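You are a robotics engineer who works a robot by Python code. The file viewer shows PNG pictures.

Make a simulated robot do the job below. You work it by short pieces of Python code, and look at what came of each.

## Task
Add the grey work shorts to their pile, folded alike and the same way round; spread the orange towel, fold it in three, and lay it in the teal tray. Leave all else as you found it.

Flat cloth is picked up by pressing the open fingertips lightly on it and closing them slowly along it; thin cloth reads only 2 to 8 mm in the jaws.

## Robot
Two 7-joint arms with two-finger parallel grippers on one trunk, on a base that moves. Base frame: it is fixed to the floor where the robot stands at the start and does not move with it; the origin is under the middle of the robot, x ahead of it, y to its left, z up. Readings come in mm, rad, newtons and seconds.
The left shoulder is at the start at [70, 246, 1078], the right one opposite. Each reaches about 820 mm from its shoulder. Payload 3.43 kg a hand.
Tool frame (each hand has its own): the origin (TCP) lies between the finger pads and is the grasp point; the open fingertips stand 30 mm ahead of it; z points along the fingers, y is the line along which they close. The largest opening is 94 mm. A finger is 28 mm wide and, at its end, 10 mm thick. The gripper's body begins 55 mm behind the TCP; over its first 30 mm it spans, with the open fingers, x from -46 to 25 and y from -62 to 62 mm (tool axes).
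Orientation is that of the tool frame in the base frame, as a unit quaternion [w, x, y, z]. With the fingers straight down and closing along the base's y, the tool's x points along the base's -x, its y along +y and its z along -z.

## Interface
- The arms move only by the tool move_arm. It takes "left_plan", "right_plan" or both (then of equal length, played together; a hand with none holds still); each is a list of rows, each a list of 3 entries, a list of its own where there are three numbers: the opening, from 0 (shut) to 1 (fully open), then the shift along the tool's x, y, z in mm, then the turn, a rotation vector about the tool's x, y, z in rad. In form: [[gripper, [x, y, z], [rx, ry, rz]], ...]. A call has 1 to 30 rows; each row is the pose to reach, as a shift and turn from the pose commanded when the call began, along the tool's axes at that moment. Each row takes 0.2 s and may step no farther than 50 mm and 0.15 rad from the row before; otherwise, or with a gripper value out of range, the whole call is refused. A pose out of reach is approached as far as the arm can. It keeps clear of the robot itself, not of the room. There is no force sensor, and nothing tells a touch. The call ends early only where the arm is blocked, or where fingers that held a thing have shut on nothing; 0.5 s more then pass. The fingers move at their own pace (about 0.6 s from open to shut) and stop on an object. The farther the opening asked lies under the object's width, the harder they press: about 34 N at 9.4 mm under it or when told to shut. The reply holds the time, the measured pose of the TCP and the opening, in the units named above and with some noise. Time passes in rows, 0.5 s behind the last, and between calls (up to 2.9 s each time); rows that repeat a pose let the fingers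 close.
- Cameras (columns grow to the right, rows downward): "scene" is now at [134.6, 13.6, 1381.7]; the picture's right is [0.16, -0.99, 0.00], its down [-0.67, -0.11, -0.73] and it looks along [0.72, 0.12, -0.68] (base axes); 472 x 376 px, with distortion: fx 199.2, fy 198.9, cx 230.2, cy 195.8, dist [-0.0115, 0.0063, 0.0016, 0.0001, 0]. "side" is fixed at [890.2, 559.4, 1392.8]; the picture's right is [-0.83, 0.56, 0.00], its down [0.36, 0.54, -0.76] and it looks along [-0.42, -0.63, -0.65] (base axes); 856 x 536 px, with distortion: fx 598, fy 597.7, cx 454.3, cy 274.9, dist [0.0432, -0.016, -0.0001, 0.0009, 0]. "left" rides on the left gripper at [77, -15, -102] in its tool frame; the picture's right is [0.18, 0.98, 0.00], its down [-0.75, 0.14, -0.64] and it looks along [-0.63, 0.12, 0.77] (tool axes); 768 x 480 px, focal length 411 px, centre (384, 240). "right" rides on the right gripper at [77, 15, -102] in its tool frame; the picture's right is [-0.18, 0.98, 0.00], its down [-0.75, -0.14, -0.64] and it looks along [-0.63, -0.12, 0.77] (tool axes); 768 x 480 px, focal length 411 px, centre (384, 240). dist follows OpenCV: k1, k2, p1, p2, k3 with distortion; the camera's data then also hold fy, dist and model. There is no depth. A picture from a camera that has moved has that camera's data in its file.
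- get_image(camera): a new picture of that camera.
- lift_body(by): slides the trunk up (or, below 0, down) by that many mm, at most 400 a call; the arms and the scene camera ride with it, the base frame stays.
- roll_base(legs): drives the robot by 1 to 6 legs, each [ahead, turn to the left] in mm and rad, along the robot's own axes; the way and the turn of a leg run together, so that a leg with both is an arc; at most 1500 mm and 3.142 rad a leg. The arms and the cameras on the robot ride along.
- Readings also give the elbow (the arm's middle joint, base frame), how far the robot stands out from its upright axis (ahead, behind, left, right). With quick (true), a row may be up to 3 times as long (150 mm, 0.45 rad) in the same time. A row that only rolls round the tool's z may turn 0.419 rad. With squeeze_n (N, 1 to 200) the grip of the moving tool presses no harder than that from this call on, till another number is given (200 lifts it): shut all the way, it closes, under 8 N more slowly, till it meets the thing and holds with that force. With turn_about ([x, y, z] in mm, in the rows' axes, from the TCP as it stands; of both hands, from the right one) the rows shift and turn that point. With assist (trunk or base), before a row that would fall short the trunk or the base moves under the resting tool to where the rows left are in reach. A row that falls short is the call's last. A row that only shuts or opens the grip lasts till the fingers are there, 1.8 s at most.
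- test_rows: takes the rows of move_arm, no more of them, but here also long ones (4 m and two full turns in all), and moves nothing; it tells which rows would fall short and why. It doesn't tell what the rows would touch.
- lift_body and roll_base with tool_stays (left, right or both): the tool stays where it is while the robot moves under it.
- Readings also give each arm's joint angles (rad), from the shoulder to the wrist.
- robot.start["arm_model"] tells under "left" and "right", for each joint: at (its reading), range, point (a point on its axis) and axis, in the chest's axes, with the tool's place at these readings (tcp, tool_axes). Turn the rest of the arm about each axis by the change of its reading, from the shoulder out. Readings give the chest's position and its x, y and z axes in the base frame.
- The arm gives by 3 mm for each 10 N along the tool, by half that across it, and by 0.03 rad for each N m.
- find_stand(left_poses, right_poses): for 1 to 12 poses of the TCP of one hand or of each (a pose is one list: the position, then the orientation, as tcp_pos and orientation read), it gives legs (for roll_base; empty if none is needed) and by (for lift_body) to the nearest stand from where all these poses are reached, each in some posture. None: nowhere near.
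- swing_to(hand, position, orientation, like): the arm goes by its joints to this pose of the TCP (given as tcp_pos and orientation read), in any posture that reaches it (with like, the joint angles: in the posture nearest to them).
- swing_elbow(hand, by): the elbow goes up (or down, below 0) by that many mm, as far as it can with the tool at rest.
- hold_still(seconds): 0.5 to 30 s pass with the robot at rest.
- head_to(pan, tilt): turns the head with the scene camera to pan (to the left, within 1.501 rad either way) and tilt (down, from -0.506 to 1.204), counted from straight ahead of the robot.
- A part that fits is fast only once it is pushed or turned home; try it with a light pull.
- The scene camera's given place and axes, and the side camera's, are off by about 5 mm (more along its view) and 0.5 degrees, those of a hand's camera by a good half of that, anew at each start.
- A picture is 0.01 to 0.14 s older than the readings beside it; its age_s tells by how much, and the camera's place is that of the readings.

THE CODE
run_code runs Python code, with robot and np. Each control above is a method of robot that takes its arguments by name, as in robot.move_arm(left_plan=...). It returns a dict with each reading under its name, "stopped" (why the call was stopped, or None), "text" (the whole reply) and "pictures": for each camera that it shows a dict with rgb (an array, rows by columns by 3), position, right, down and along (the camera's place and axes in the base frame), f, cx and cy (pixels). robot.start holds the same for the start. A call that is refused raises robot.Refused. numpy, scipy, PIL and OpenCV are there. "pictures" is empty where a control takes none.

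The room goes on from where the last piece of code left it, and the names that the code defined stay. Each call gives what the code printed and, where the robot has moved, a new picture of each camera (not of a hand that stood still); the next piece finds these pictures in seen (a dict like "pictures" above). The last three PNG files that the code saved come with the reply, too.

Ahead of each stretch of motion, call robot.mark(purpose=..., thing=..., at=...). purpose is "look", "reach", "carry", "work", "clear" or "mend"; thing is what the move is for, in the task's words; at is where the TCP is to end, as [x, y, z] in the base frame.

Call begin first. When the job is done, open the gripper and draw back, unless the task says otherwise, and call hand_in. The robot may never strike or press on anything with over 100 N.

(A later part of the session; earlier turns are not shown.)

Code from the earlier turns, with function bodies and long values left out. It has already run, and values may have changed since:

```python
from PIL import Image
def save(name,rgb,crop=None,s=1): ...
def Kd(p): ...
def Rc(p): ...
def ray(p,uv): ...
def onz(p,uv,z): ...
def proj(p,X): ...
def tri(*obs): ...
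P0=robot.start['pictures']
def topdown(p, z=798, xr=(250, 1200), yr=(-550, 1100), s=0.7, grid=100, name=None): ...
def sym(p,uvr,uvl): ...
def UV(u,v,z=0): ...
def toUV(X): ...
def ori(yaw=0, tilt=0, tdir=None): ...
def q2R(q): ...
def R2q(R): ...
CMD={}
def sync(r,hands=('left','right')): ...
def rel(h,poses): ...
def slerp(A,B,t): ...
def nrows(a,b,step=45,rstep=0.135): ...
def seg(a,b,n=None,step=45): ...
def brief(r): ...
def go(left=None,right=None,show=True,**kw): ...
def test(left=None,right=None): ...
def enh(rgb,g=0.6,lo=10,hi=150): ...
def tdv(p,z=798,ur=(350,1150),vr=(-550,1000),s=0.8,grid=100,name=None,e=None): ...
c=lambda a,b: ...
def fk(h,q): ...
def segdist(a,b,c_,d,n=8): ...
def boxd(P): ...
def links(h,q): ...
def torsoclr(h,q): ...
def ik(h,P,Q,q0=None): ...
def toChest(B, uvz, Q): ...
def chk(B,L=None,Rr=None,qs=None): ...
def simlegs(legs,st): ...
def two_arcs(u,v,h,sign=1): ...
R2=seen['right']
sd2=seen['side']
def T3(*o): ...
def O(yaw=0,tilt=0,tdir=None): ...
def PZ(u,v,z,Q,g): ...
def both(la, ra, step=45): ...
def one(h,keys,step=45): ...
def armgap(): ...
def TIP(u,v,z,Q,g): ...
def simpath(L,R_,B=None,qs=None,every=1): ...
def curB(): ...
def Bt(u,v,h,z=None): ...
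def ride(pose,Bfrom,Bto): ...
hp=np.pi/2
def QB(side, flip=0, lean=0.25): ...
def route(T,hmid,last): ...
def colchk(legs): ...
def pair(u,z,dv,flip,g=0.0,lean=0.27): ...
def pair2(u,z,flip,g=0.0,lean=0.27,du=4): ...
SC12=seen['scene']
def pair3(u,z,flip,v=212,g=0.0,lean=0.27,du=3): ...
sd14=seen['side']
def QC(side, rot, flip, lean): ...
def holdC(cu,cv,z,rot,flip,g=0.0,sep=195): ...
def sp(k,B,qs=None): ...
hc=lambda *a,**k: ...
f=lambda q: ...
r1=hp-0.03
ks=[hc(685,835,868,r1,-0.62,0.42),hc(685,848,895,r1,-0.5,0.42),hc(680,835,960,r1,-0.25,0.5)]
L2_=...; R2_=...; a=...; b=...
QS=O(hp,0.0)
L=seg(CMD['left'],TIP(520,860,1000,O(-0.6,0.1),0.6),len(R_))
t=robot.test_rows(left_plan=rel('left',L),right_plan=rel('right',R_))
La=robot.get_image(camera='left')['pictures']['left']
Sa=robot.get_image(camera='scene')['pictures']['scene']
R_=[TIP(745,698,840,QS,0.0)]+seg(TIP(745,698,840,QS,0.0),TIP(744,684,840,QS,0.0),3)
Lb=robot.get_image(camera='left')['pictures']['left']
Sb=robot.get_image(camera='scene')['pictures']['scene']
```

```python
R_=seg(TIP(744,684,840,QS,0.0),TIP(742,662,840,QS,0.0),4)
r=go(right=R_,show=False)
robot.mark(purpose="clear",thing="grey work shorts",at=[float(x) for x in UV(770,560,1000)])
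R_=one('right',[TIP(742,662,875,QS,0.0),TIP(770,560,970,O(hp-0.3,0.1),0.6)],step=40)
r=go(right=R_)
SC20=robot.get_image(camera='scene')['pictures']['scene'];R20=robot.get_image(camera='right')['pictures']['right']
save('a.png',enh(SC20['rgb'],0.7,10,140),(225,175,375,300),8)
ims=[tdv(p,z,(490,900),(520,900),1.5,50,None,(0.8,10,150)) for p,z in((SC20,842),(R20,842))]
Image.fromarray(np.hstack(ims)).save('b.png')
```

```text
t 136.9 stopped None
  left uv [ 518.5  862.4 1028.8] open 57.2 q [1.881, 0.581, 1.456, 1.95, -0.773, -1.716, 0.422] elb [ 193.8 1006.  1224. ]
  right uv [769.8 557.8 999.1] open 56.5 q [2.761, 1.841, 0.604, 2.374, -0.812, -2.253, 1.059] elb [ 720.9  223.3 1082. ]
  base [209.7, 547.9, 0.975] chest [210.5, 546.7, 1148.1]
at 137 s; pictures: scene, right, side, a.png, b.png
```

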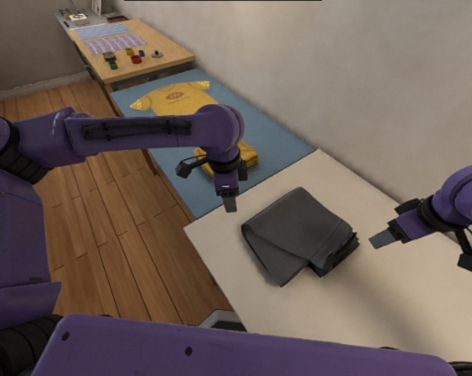

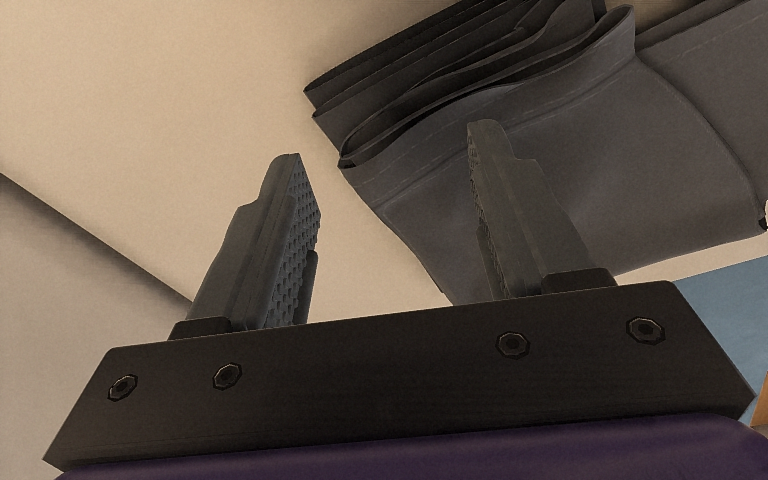

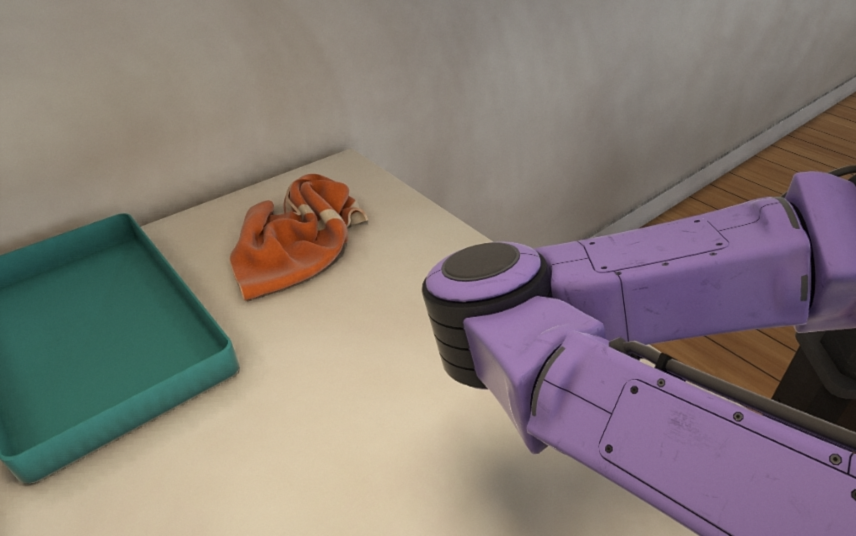

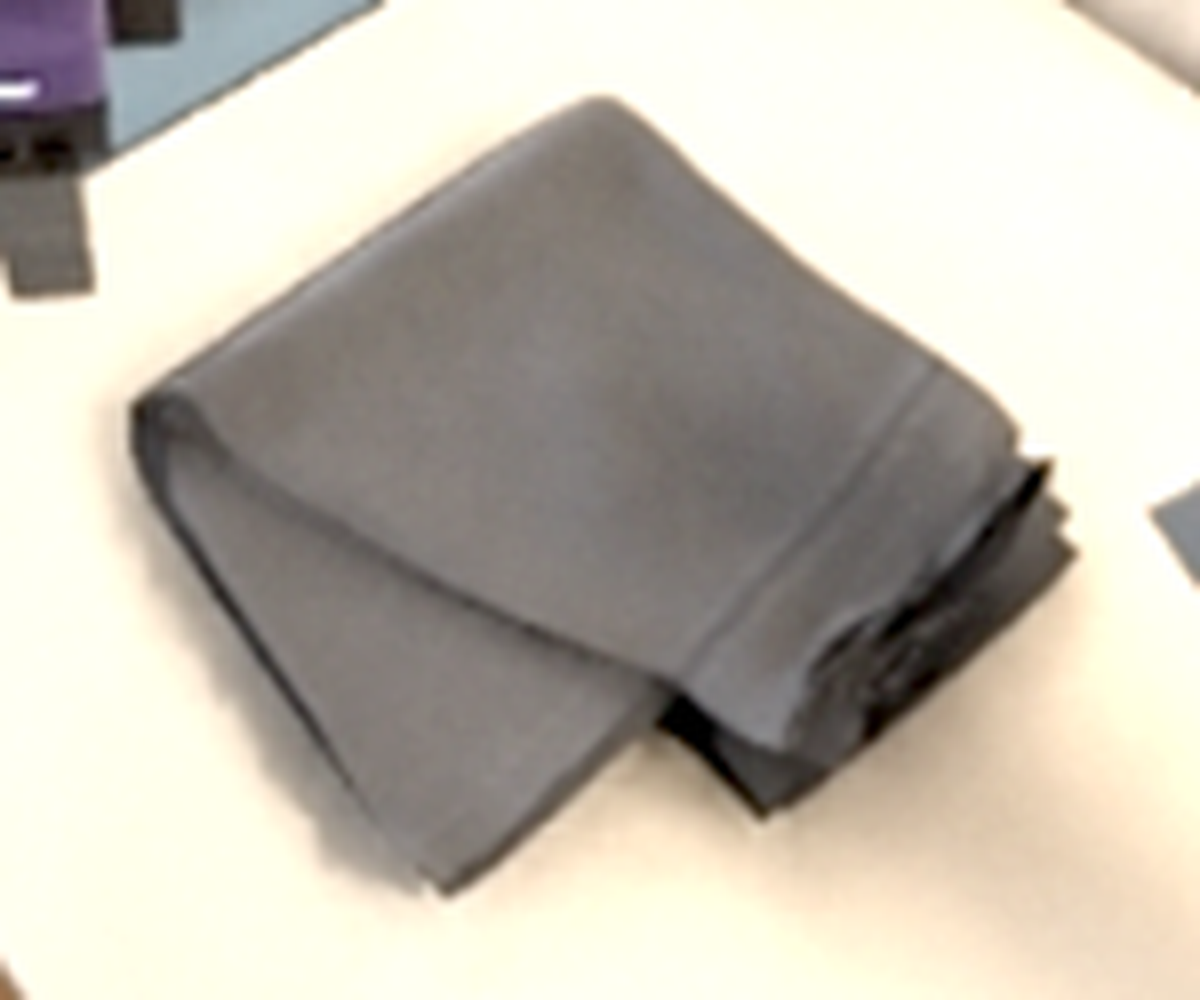

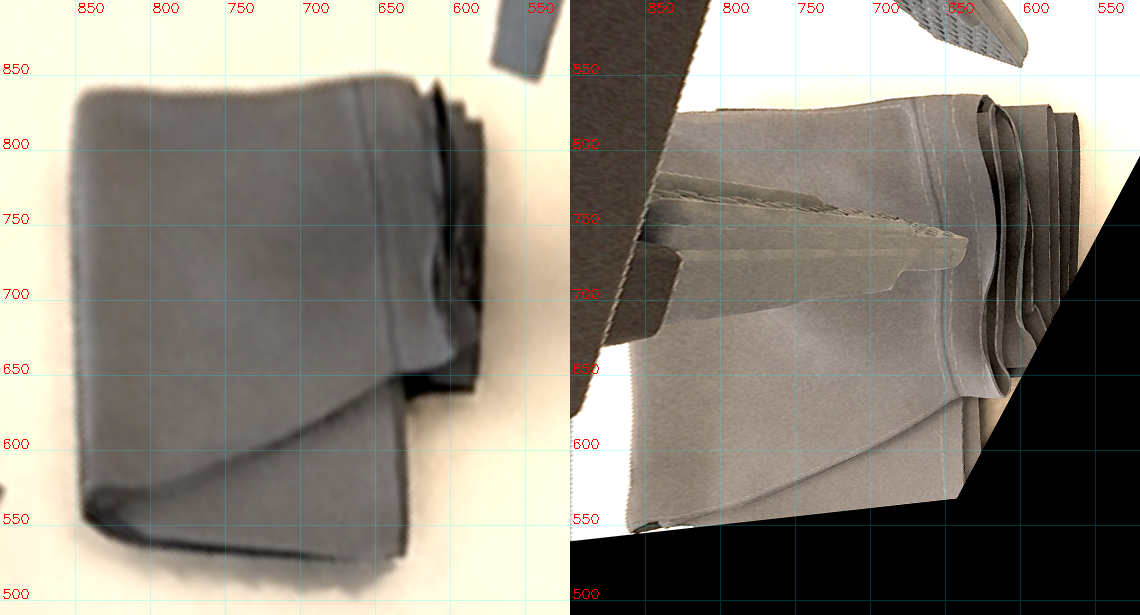

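```python
save('a.png',enh(sd14['rgb'],0.8,10,220),(215,160,385,310),7)
save('b.png',np.ascontiguousarray(enh(R2['rgb'],0.8,10,200)[::-1,::-1]),(500,270,768,480),4)
print('tray rim',T3((sd2,(229,345)),(R2,(343,204))),T3((sd2,(128,214)),(R2,(37,271))))
print('tray far rim',T3((sd2,(3,455)),(SC12,(327,116))),T3((sd2,(128,214)),(SC12,(430,148))),T3((sd2,(229,345)),(SC12,(343,147))))
print('tray far right',toUV(onz(SC12,(404,115),855)))
print('towel corner',T3((sd2,(245,299)),(R2,(226,178))))
tdv(sd14,805,(430,1130),(-560,0),1.5,50,'c.png',(0.9,10,220));
```

```text
tray rim (array([ 820.6, -120.2,  827.9]), [11.2, 11.2]) (array([ 825.9, -489.5,  847.1]), [4.9, 4.9])
tray far rim (array([1066.2, -107.9,  854.1]), [3.9, 3.9]) (array([ 823.8, -497. ,  838.8]), [1.5, 1.5]) (array([ 831.3, -103.3,  852.5]), [3.4, 3.4])
tray far right [1057.6 -498.9  855. ]
towel corner (array([ 765. , -235.2,  803.2]), [5.0, 5.0])
at 137 s; pictures: a.png, b.png, c.png
```

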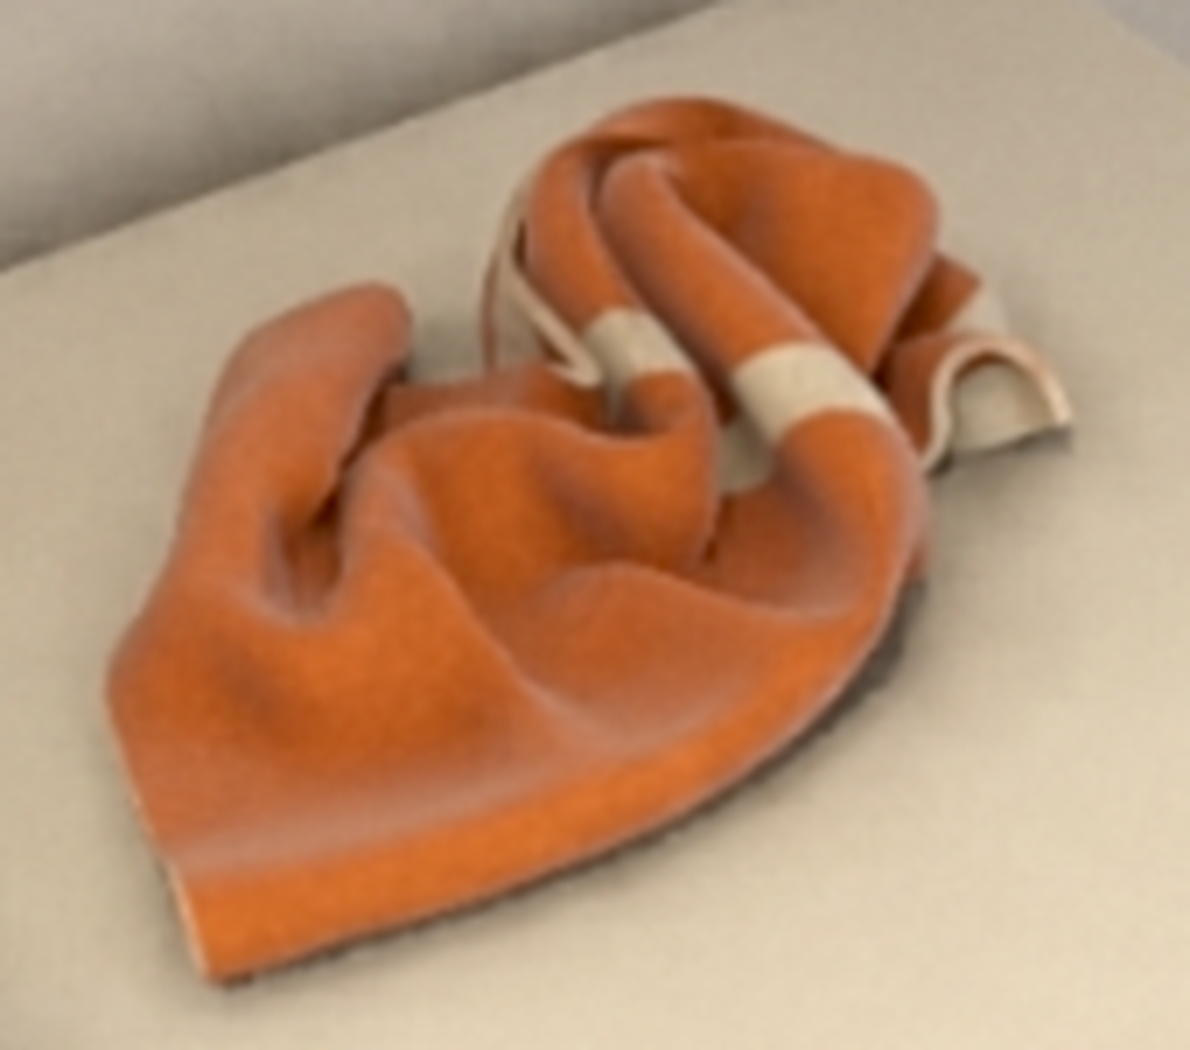

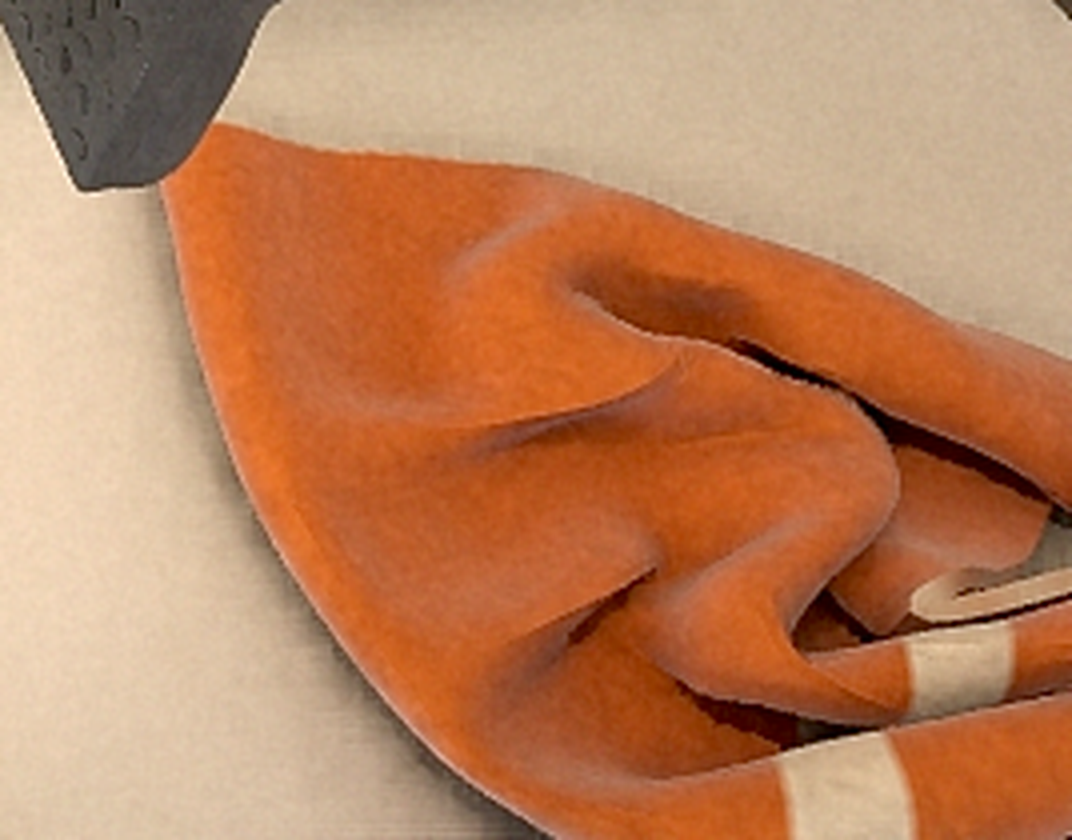

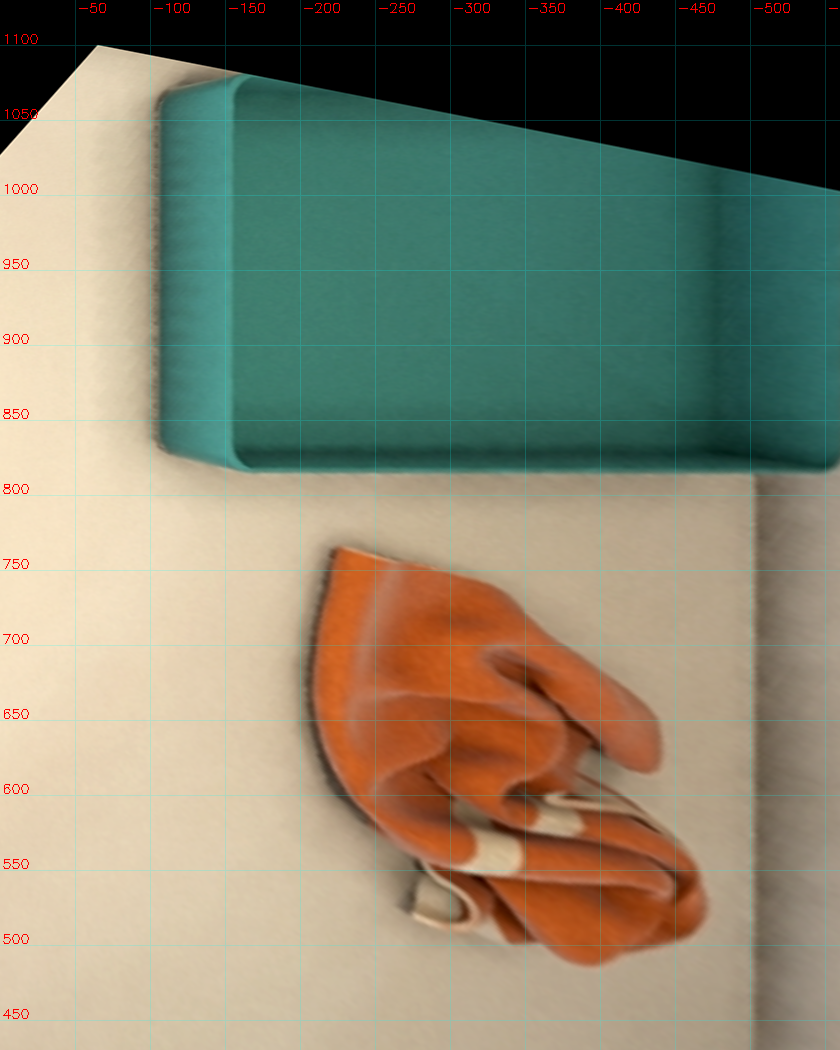

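```python
def campose(h,tcp,Q):
    s=-1 if h=='left' else 1
    ref=P0[h];Q0=q2R(robot.start[h+'_orientation'])
    M=lambda v:Q.apply(Q0.inv().apply(v))
    return dict(position=tcp+M(np.array(ref['position'])-robot.start[h+'_tcp_pos']),right=M(ref['right']),down=M(ref['down']),along=M(ref['along']),f=411.3,cx=384.,cy=240.)
B3=Bt(215,120,-0.3)
Qh=O(-0.35,0.05);ph=UV(535,-285,1105)
c_=campose('right',ph,Qh)
print(proj(c_,[UV(765,-230,805),UV(523,-270,805),UV(490,-400,810),UV(620,-440,810),UV(630,-330,820)]).round())
hr=ride((ph,Qh,1.0),B3,curB());hl=ride((UV(620,130,1040),O(-0.6,0.1),0.6),B3,curB())
L,R_=both([hl],[hr]);qs=simpath(L,R_,every=4)
print('elbow',fk('right',qs['right'])[2][3])
legs=route(B3,1.45,60);print(legs);colchk(legs)
```

```text
[[527. 166.]
 [389. -29.]
 [242.  24.]
 [299. 156.]
 [392. 119.]]
0 l [ 415.   52. -117.] e0 clr141 cam259 q[ 1.9  0.6  1.4  2.  -0.8 -1.7  0.5] | r [ 362. -341. -137.] e0 clr187 cam252 q[ 2.8  1.7  0.6  2.3 -0.8 -2.2  1.1] gap 405
4 l [ 400.   91. -113.] e0 clr149 cam208 q[ 2.1  0.7  1.3  2.1 -0.8 -1.6  1. ] | r [ 394. -317.  -90.] e0 clr185 cam243 q[ 2.7  1.4  0.7  2.2 -0.7 -2.   1.2] gap 413
8 l [ 384.  129. -108.] e0 clr157 cam176 q[ 2.2  0.9  1.2  2.2 -0.8 -1.6  1.5] | r [ 425. -292.  -43.] e0 clr174 cam250 q[ 2.7  1.1  0.7  2.  -0.5 -1.9  1.4] gap 428
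elbow [ 150.62992567 -496.63398624  124.64923844]
[[-175.4955017501523, 0.5949999999999999], [-271.44752839079285, 0.0], [60.0, -1.7499999999999998]]
204 361 1.45
171 91 1.45
215 120 -0.3
column max u 342
at 137 s; pictures: none, as the robot has not moved
```

```python
B3=Bt(185,130,-0.3);ph=UV(488,-275,1105)
hr=ride((ph,Qh,1.0),B3,curB());hl=ride((UV(600,160,1040),O(-0.9,0.1),0.6),B3,curB())
L,R_=both([hl],[hr])
legs=route(B3,1.35,40);print(legs);mx=colchk(legs)
t=robot.test_rows(left_plan=rel('left',L),right_plan=rel('right',R_));print(t['text'])
if t['text'].startswith('every') and mx<365:
    robot.mark(purpose="reach",thing="orange towel",at=[float(x) for x in ph])
    r=go(L,R_)
    r=robot.roll_base(legs=legs);sync(r);brief(r)
    R21=robot.get_image(camera='right')['pictures']['right']
    save('a.png',np.ascontiguousarray(enh(R21['rgb'],0.8,10,200)[::-1,::-1]),(200,220,560,480),3.6)
```

```text
[[-113.92486823379527, 0.4950000000000002], [-313.6972910027215, 0.0], [40.0, -1.6500000000000001]]
223 418 1.35
154 112 1.35
185 130 -0.3
column max u 345
every row is in reach
t 139.8 stopped None
  left uv [ 415.2  911.7 1039. ] open 57.2 q [2.131, 0.962, 1.264, 2.248, -0.763, -1.709, 1.152] elb [  74.4 1001.4 1240. ]
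  right uv [ 767.8  632.4 1104.1] open 93.6 q [2.646, 1.213, 0.848, 2.098, -0.504, -2.021, 1.499] elb [ 754.6  293.9 1246. ]
  base [209.6, 547.8, 0.975] chest [210.4, 546.9, 1147.4]
t 147.7 stopped None
  left uv [ 607.9  157.9 1038.8] open 57.2 q [2.133, 0.962, 1.262, 2.25, -0.764, -1.707, 1.152] elb [ 553.6  506.4 1241. ]
  right uv [ 494.1 -276.9 1104.3] open 93.6 q [2.649, 1.213, 0.845, 2.098, -0.503, -2.021, 1.497] elb [ 178.4 -400.2 1246. ]
  base [177.5, 150.2, -0.187] chest [174.3, 150.9, 1147.4]
at 148 s; pictures: scene, right, left, side, a.png
```

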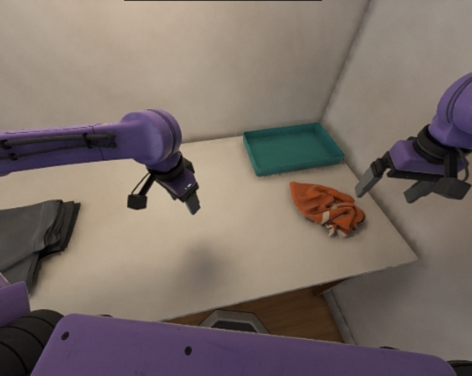

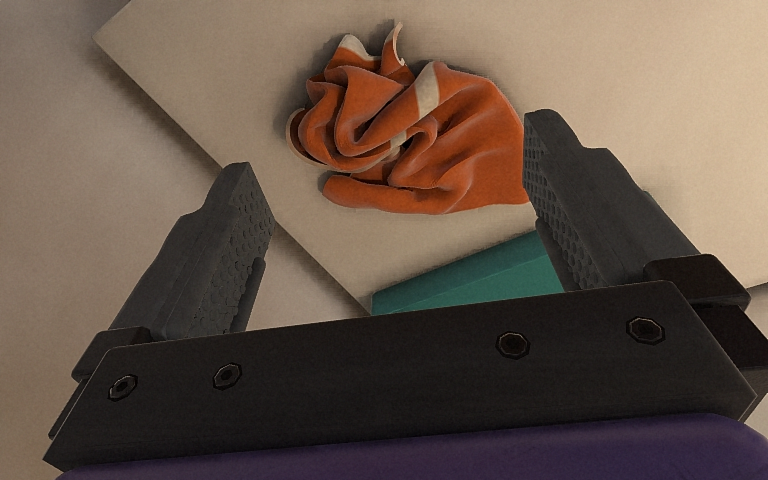

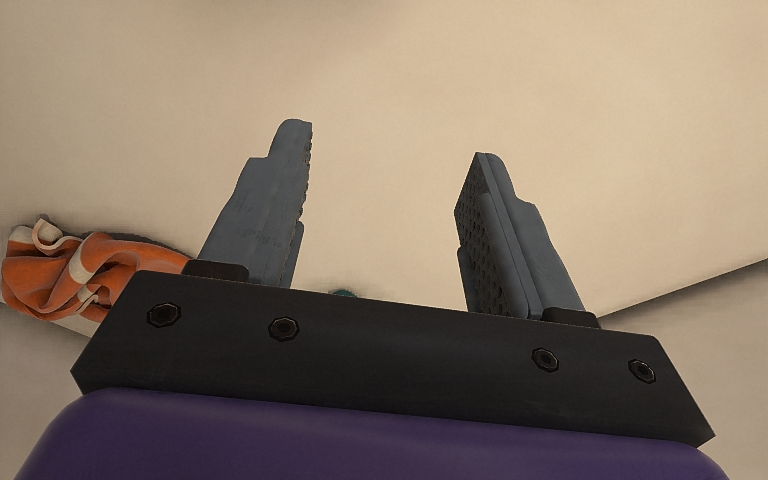

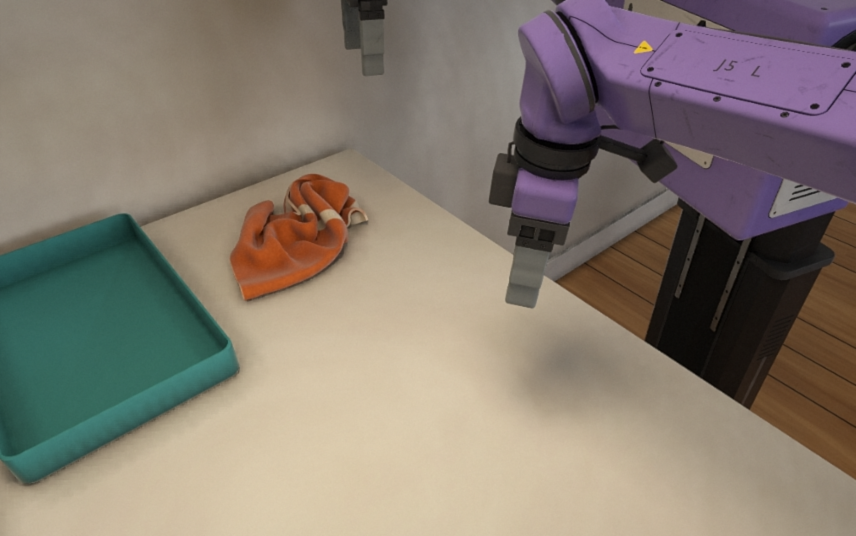

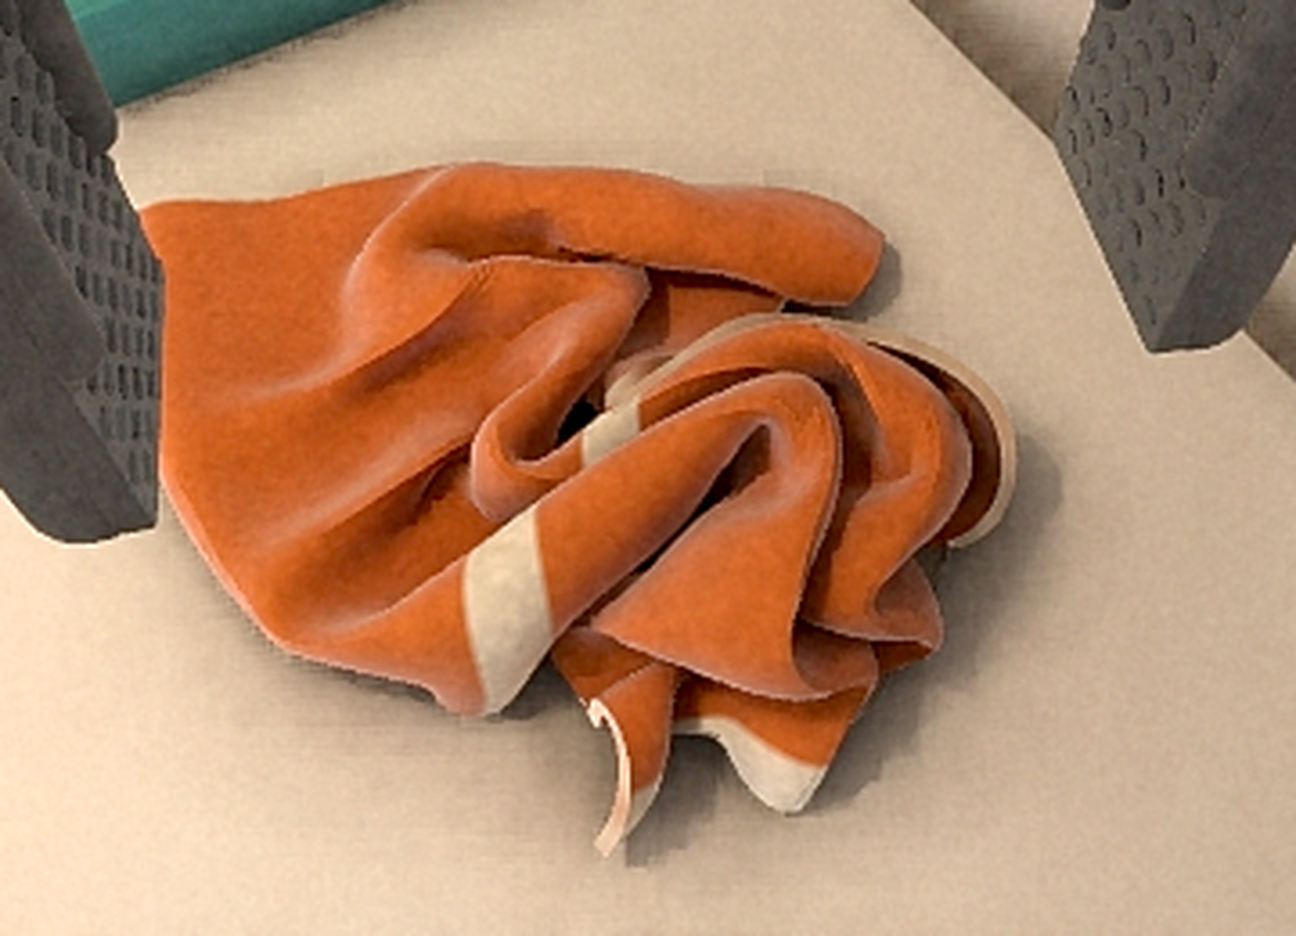

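```python
sd21=seen['side'];L21=seen['left']
save('a.png',enh(R21['rgb'],0.8,10,200),(330,5,440,85),10)
save('b.png',enh(L21['rgb'],0.8,10,200),(0,195,110,275),10)
save('c.png',enh(sd21['rgb'],0.8,10,220),(325,180,385,240),14)
print('tip',T3((R21,(398.5,21.5)),(sd21,(367.5,221)),(L21,(42,214))))
print('arch end',T3((R21,(402,64)),(sd21,(347,227))))
print('arch top',T3((R21,(394,45)),(sd21,(356,208))))
```

```text
tip (array([ 519.1, -275.6,  800.3]), [0.7, 1.2, 1.3])
arch end (array([ 552.8, -290.4,  797.8]), [2.0, 2.0])
arch top (array([ 528.9, -287.1,  826.1]), [1.8, 1.8])
at 148 s; pictures: a.png, b.png, c.png
```

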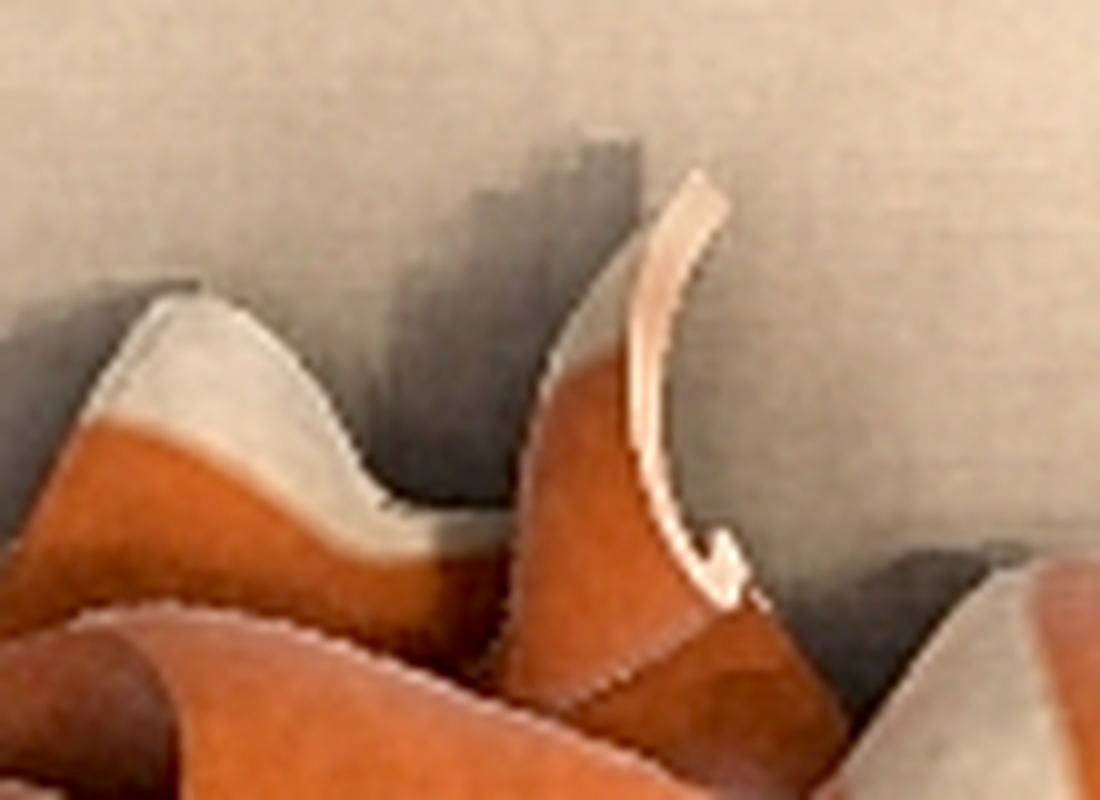

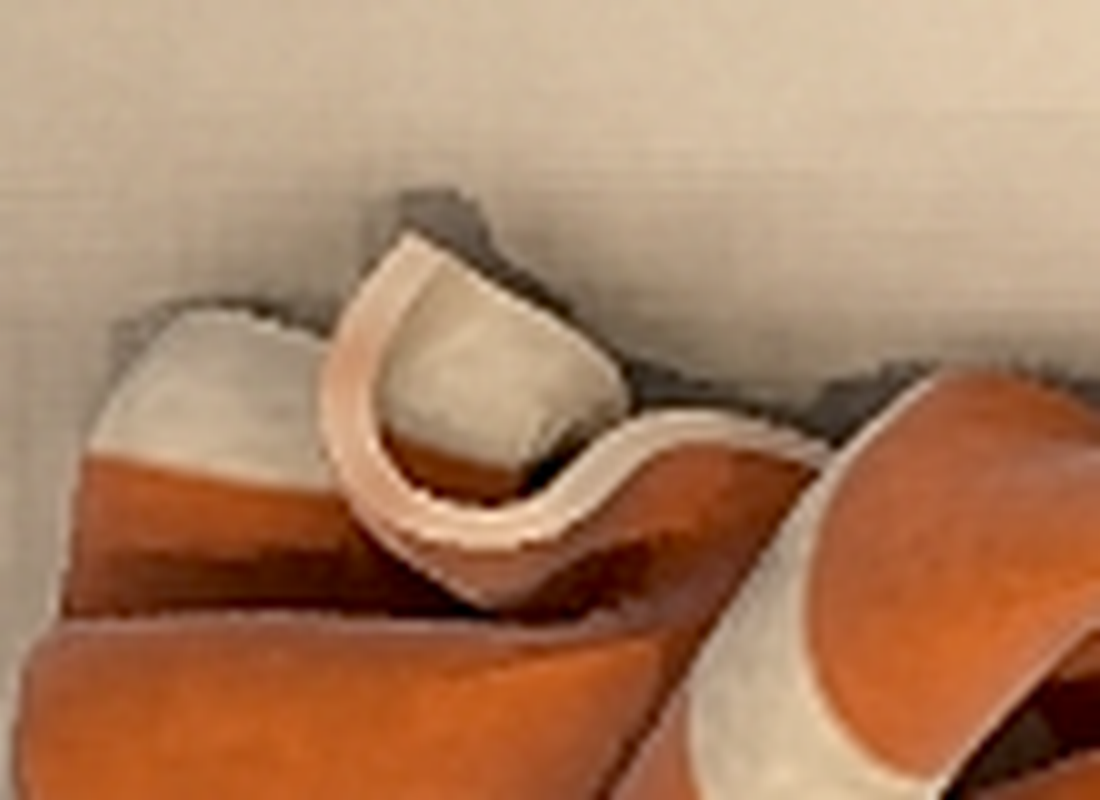

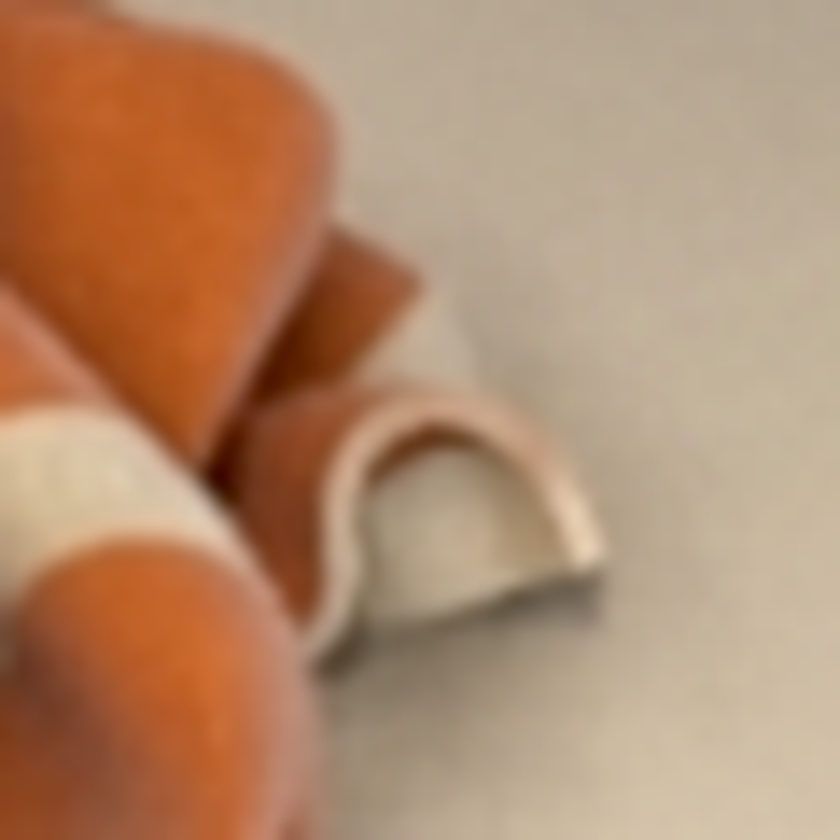

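```python
QT=O(np.radians(75))
R_=one('right',[TIP(527,-287,870,QT,0.47),TIP(529,-290,835,QT,0.47),TIP(529,-290,806,QT,0.47)],step=40)
t=robot.test_rows(right_plan=rel('right',R_));print(t['text']);qs=simpath(None,R_,every=4)
if t['text'].startswith('every'):
    robot.mark(purpose="reach",thing="orange towel, near corner",at=[float(x) for x in R_[-1][0]])
    r=go(right=R_)
```

```text
every row is in reach
0 r [ 414. -295.  -59.] e0 clr179 cam245 q[ 2.6  1.2  0.9  2.1 -0.6 -2.   1.4] gap 453
4 r [ 425. -295. -122.] e0 clr180 cam282 q[ 2.4  1.2  0.9  2.1 -0.8 -1.8  0.8] gap 452
8 r [ 435. -295. -185.] e0 clr179 cam330 q[ 2.2  1.2  0.9  2.1 -0.9 -1.7  0.2] gap 453
12 r [ 446. -295. -247.] e0 clr176 cam379 q[ 2.   1.2  0.9  2.  -1.1 -1.5 -0.4] gap 454
14 r [ 449. -297. -311.] e0 clr174 cam384 q[ 1.8  1.1  0.9  1.9 -1.2 -1.3 -0.4] gap 462
t 151.2 stopped None
  left uv [ 607.3  158.5 1039. ] open 57.2 q [2.133, 0.962, 1.262, 2.25, -0.766, -1.705, 1.152] elb [ 553.6  506.4 1241. ]
  right uv [ 529.6 -289.2  837.1] open 44.6 q [1.84, 1.124, 0.904, 1.955, -1.246, -1.337, -0.435] elb [ 249.7 -409.8 1169. ]
  base [177.5, 150.2, -0.187] chest [173.6, 151.5, 1147.8]
at 151 s; pictures: scene, right, side
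```

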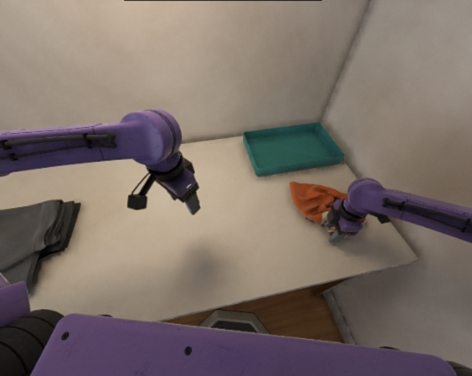

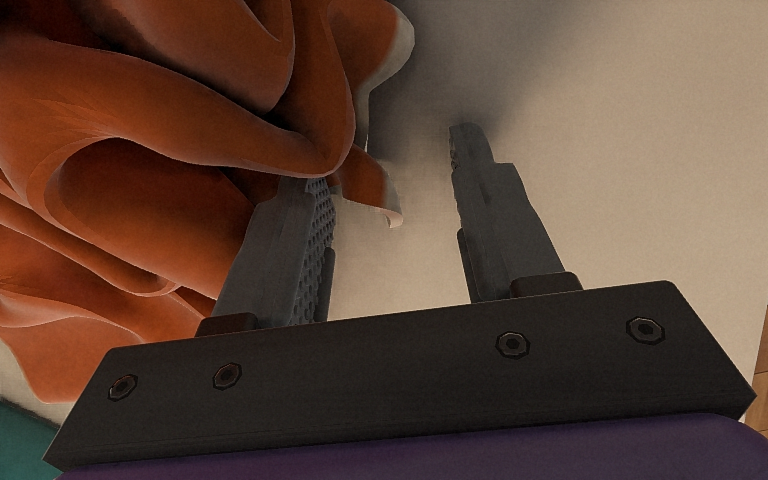

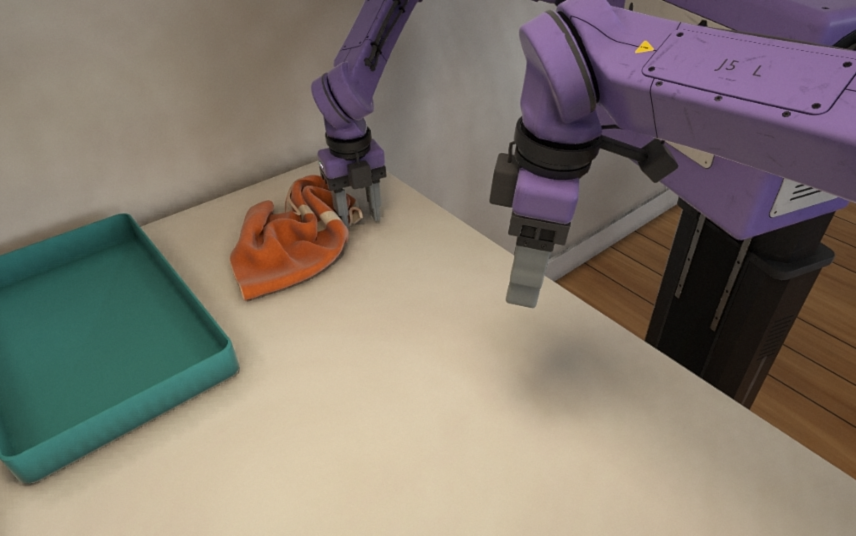

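```python
R22=seen['right'];sd22=seen['side']
save('a.png',enh(R22['rgb'],0.7,10,170),(260,80,520,280),4)
save('c.png',enh(sd22['rgb'],0.8,10,220),(315,170,400,245),12)
print('tip',T3((R22,(392,227)),(sd22,(361,220))))
```

```text
tip (array([ 533.9, -270. ,  813.7]), [0.2, 0.2])
at 151 s; pictures: a.png, c.png
```

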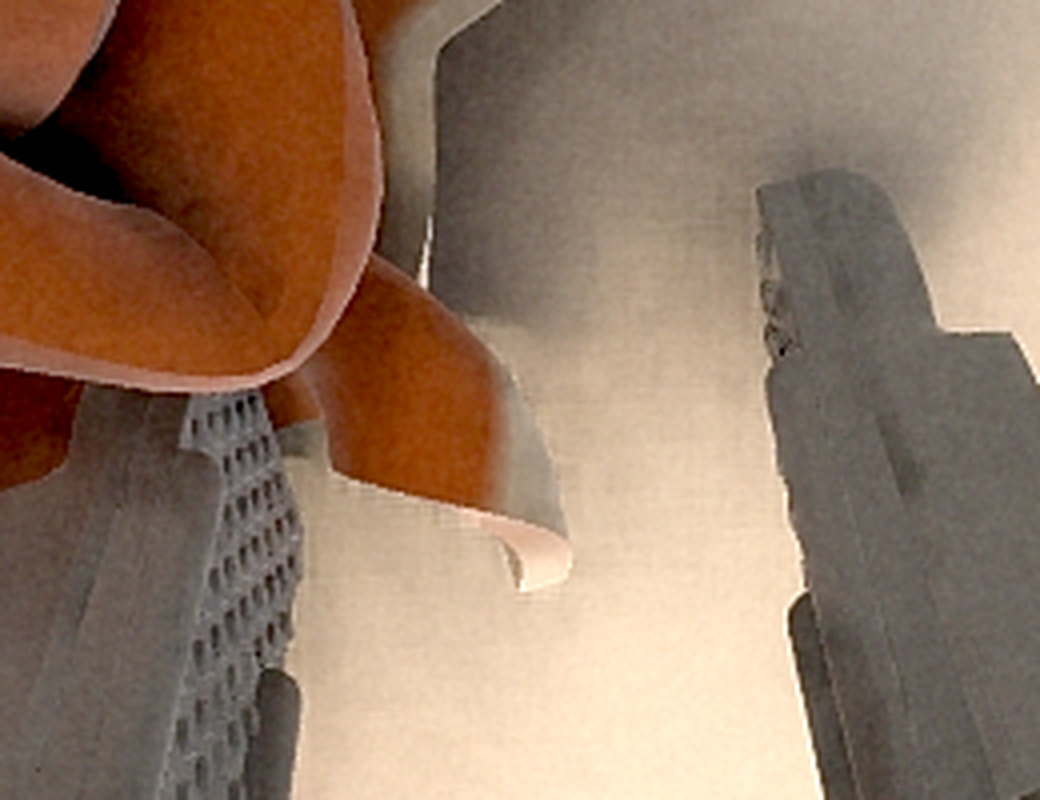

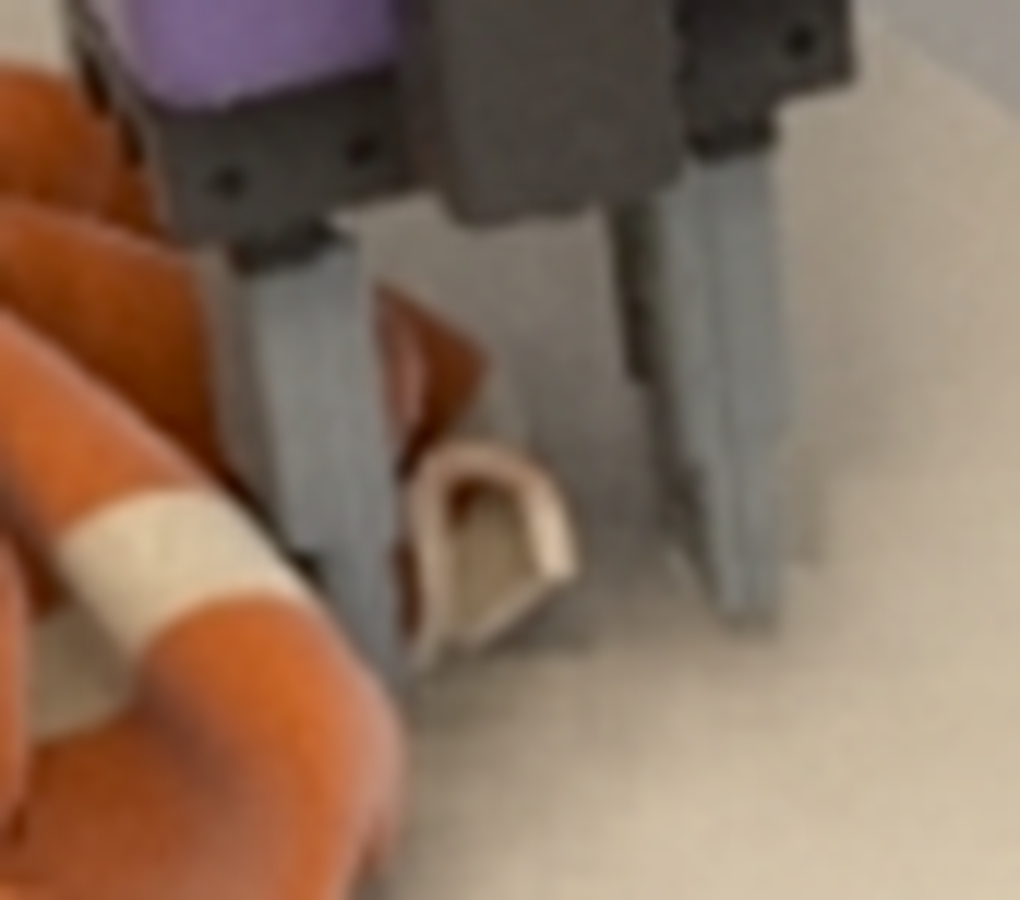

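```python
R_=seg(TIP(529,-290,806,QT,0.47),TIP(532,-286,806,QT,0.0),5);R_+=[R_[-1]]*2
r=go(right=R_)
if r['right_opening']>2:
    QH=O(hp,0.75,0.7)
    R_=one('right',[TIP(525,-265,860,QT,0),TIP(550,-170,1020,O(1.4,0.25,0.7),0),TIP(620,-70,1270,QH,0)],step=42)
    t=robot.test_rows(right_plan=rel('right',R_));print(t['text']);qs=simpath(None,R_,every=4)
    if t['text'].startswith('every'):
        robot.mark(purpose="work",thing="orange towel, lift by a corner to spread it",at=[float(x) for x in R_[-1][0]])
        r=go(right=R_)
```

```text
t 153.9 stopped None
  left uv [ 607.6  158.3 1038.9] open 57.2 q [2.133, 0.962, 1.262, 2.25, -0.764, -1.705, 1.152] elb [ 553.6  506.4 1241. ]
  right uv [ 531.9 -285.6  836.8] open 5.8 q [1.84, 1.11, 0.902, 1.953, -1.243, -1.332, -0.421] elb [ 253.9 -408.3 1170. ]
  base [177.5, 150.2, -0.187] chest [174.0, 151.2, 1147.8]
every row is in reach
0 r [ 444. -284. -285.] e0 clr174 cam371 q[ 1.9  1.1  0.9  2.  -1.2 -1.4 -0.4] gap 444
4 r [ 432. -220. -162.] e0 clr174 cam332 q[ 2.1  1.1  1.   2.2 -0.9 -1.5 -0.3] gap 387
8 r [ 437. -153.  -29.] e0 clr170 cam313 q[ 2.3  1.1  1.3  2.1 -0.7 -1.5 -0.3] gap 332
12 r [454. -93. 109.] e0 clr160 cam320 q[ 2.3  0.9  1.5  1.9 -0.6 -1.4 -0.4] gap 299
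13 r [458. -78. 144.] e0 clr156 cam327 q[ 2.4  0.9  1.5  1.8 -0.6 -1.4 -0.4] gap 298
t 157.3 stopped None
  left uv [ 607.8  158.2 1038.8] open 57.2 q [2.135, 0.96, 1.262, 2.248, -0.763, -1.707, 1.152] elb [ 553.6  506.4 1240. ]
  right uv [ 603.9  -83.1 1293.2] open 5.4 q [2.365, 0.862, 1.497, 1.824, -0.562, -1.403, -0.4] elb [ 268.5 -362.7 1296. ]
  base [177.5, 150.2, -0.187] chest [174.2, 151.2, 1147.1]
at 157 s; pictures: scene, right, side
```

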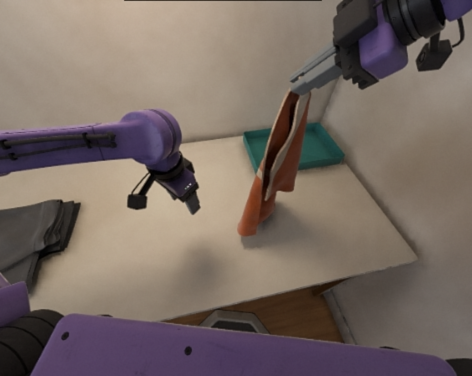

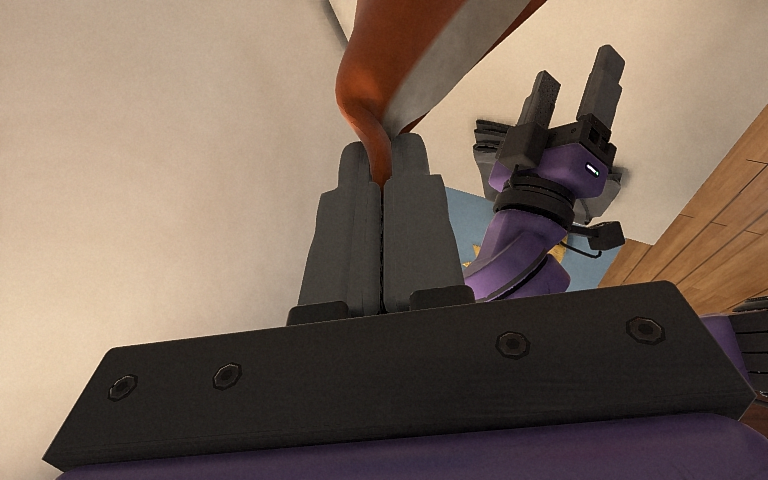

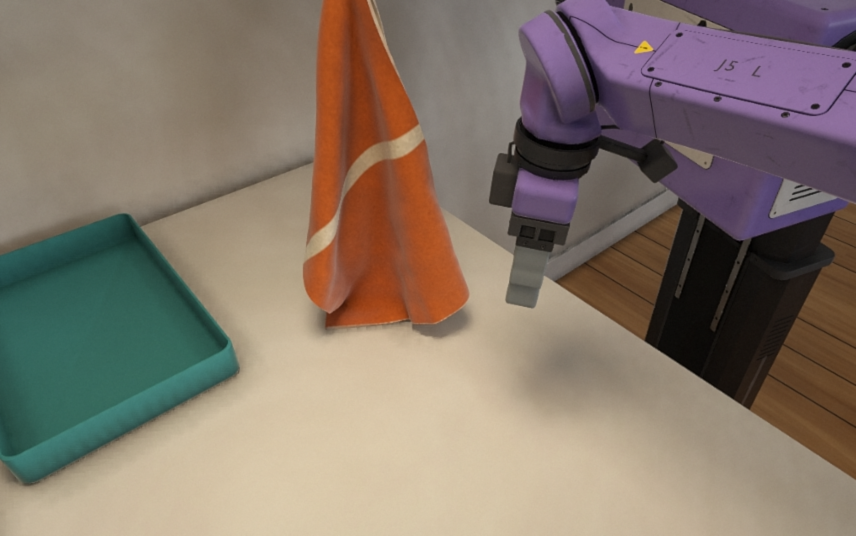

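```python
SC23=robot.get_image(camera='scene')['pictures']['scene'];sd23=robot.get_image(camera='side')['pictures']['side'];L23=robot.get_image(camera='left')['pictures']['left']
save('a.png',enh(SC23['rgb'],0.7,10,200),(215,65,335,260),6)
save('b.png',enh(sd23['rgb'],0.8,10,220),(270,0,500,350),3)
save('c.png',L23['rgb'])
```

```text
at 161 s; pictures: a.png, b.png, c.png
```

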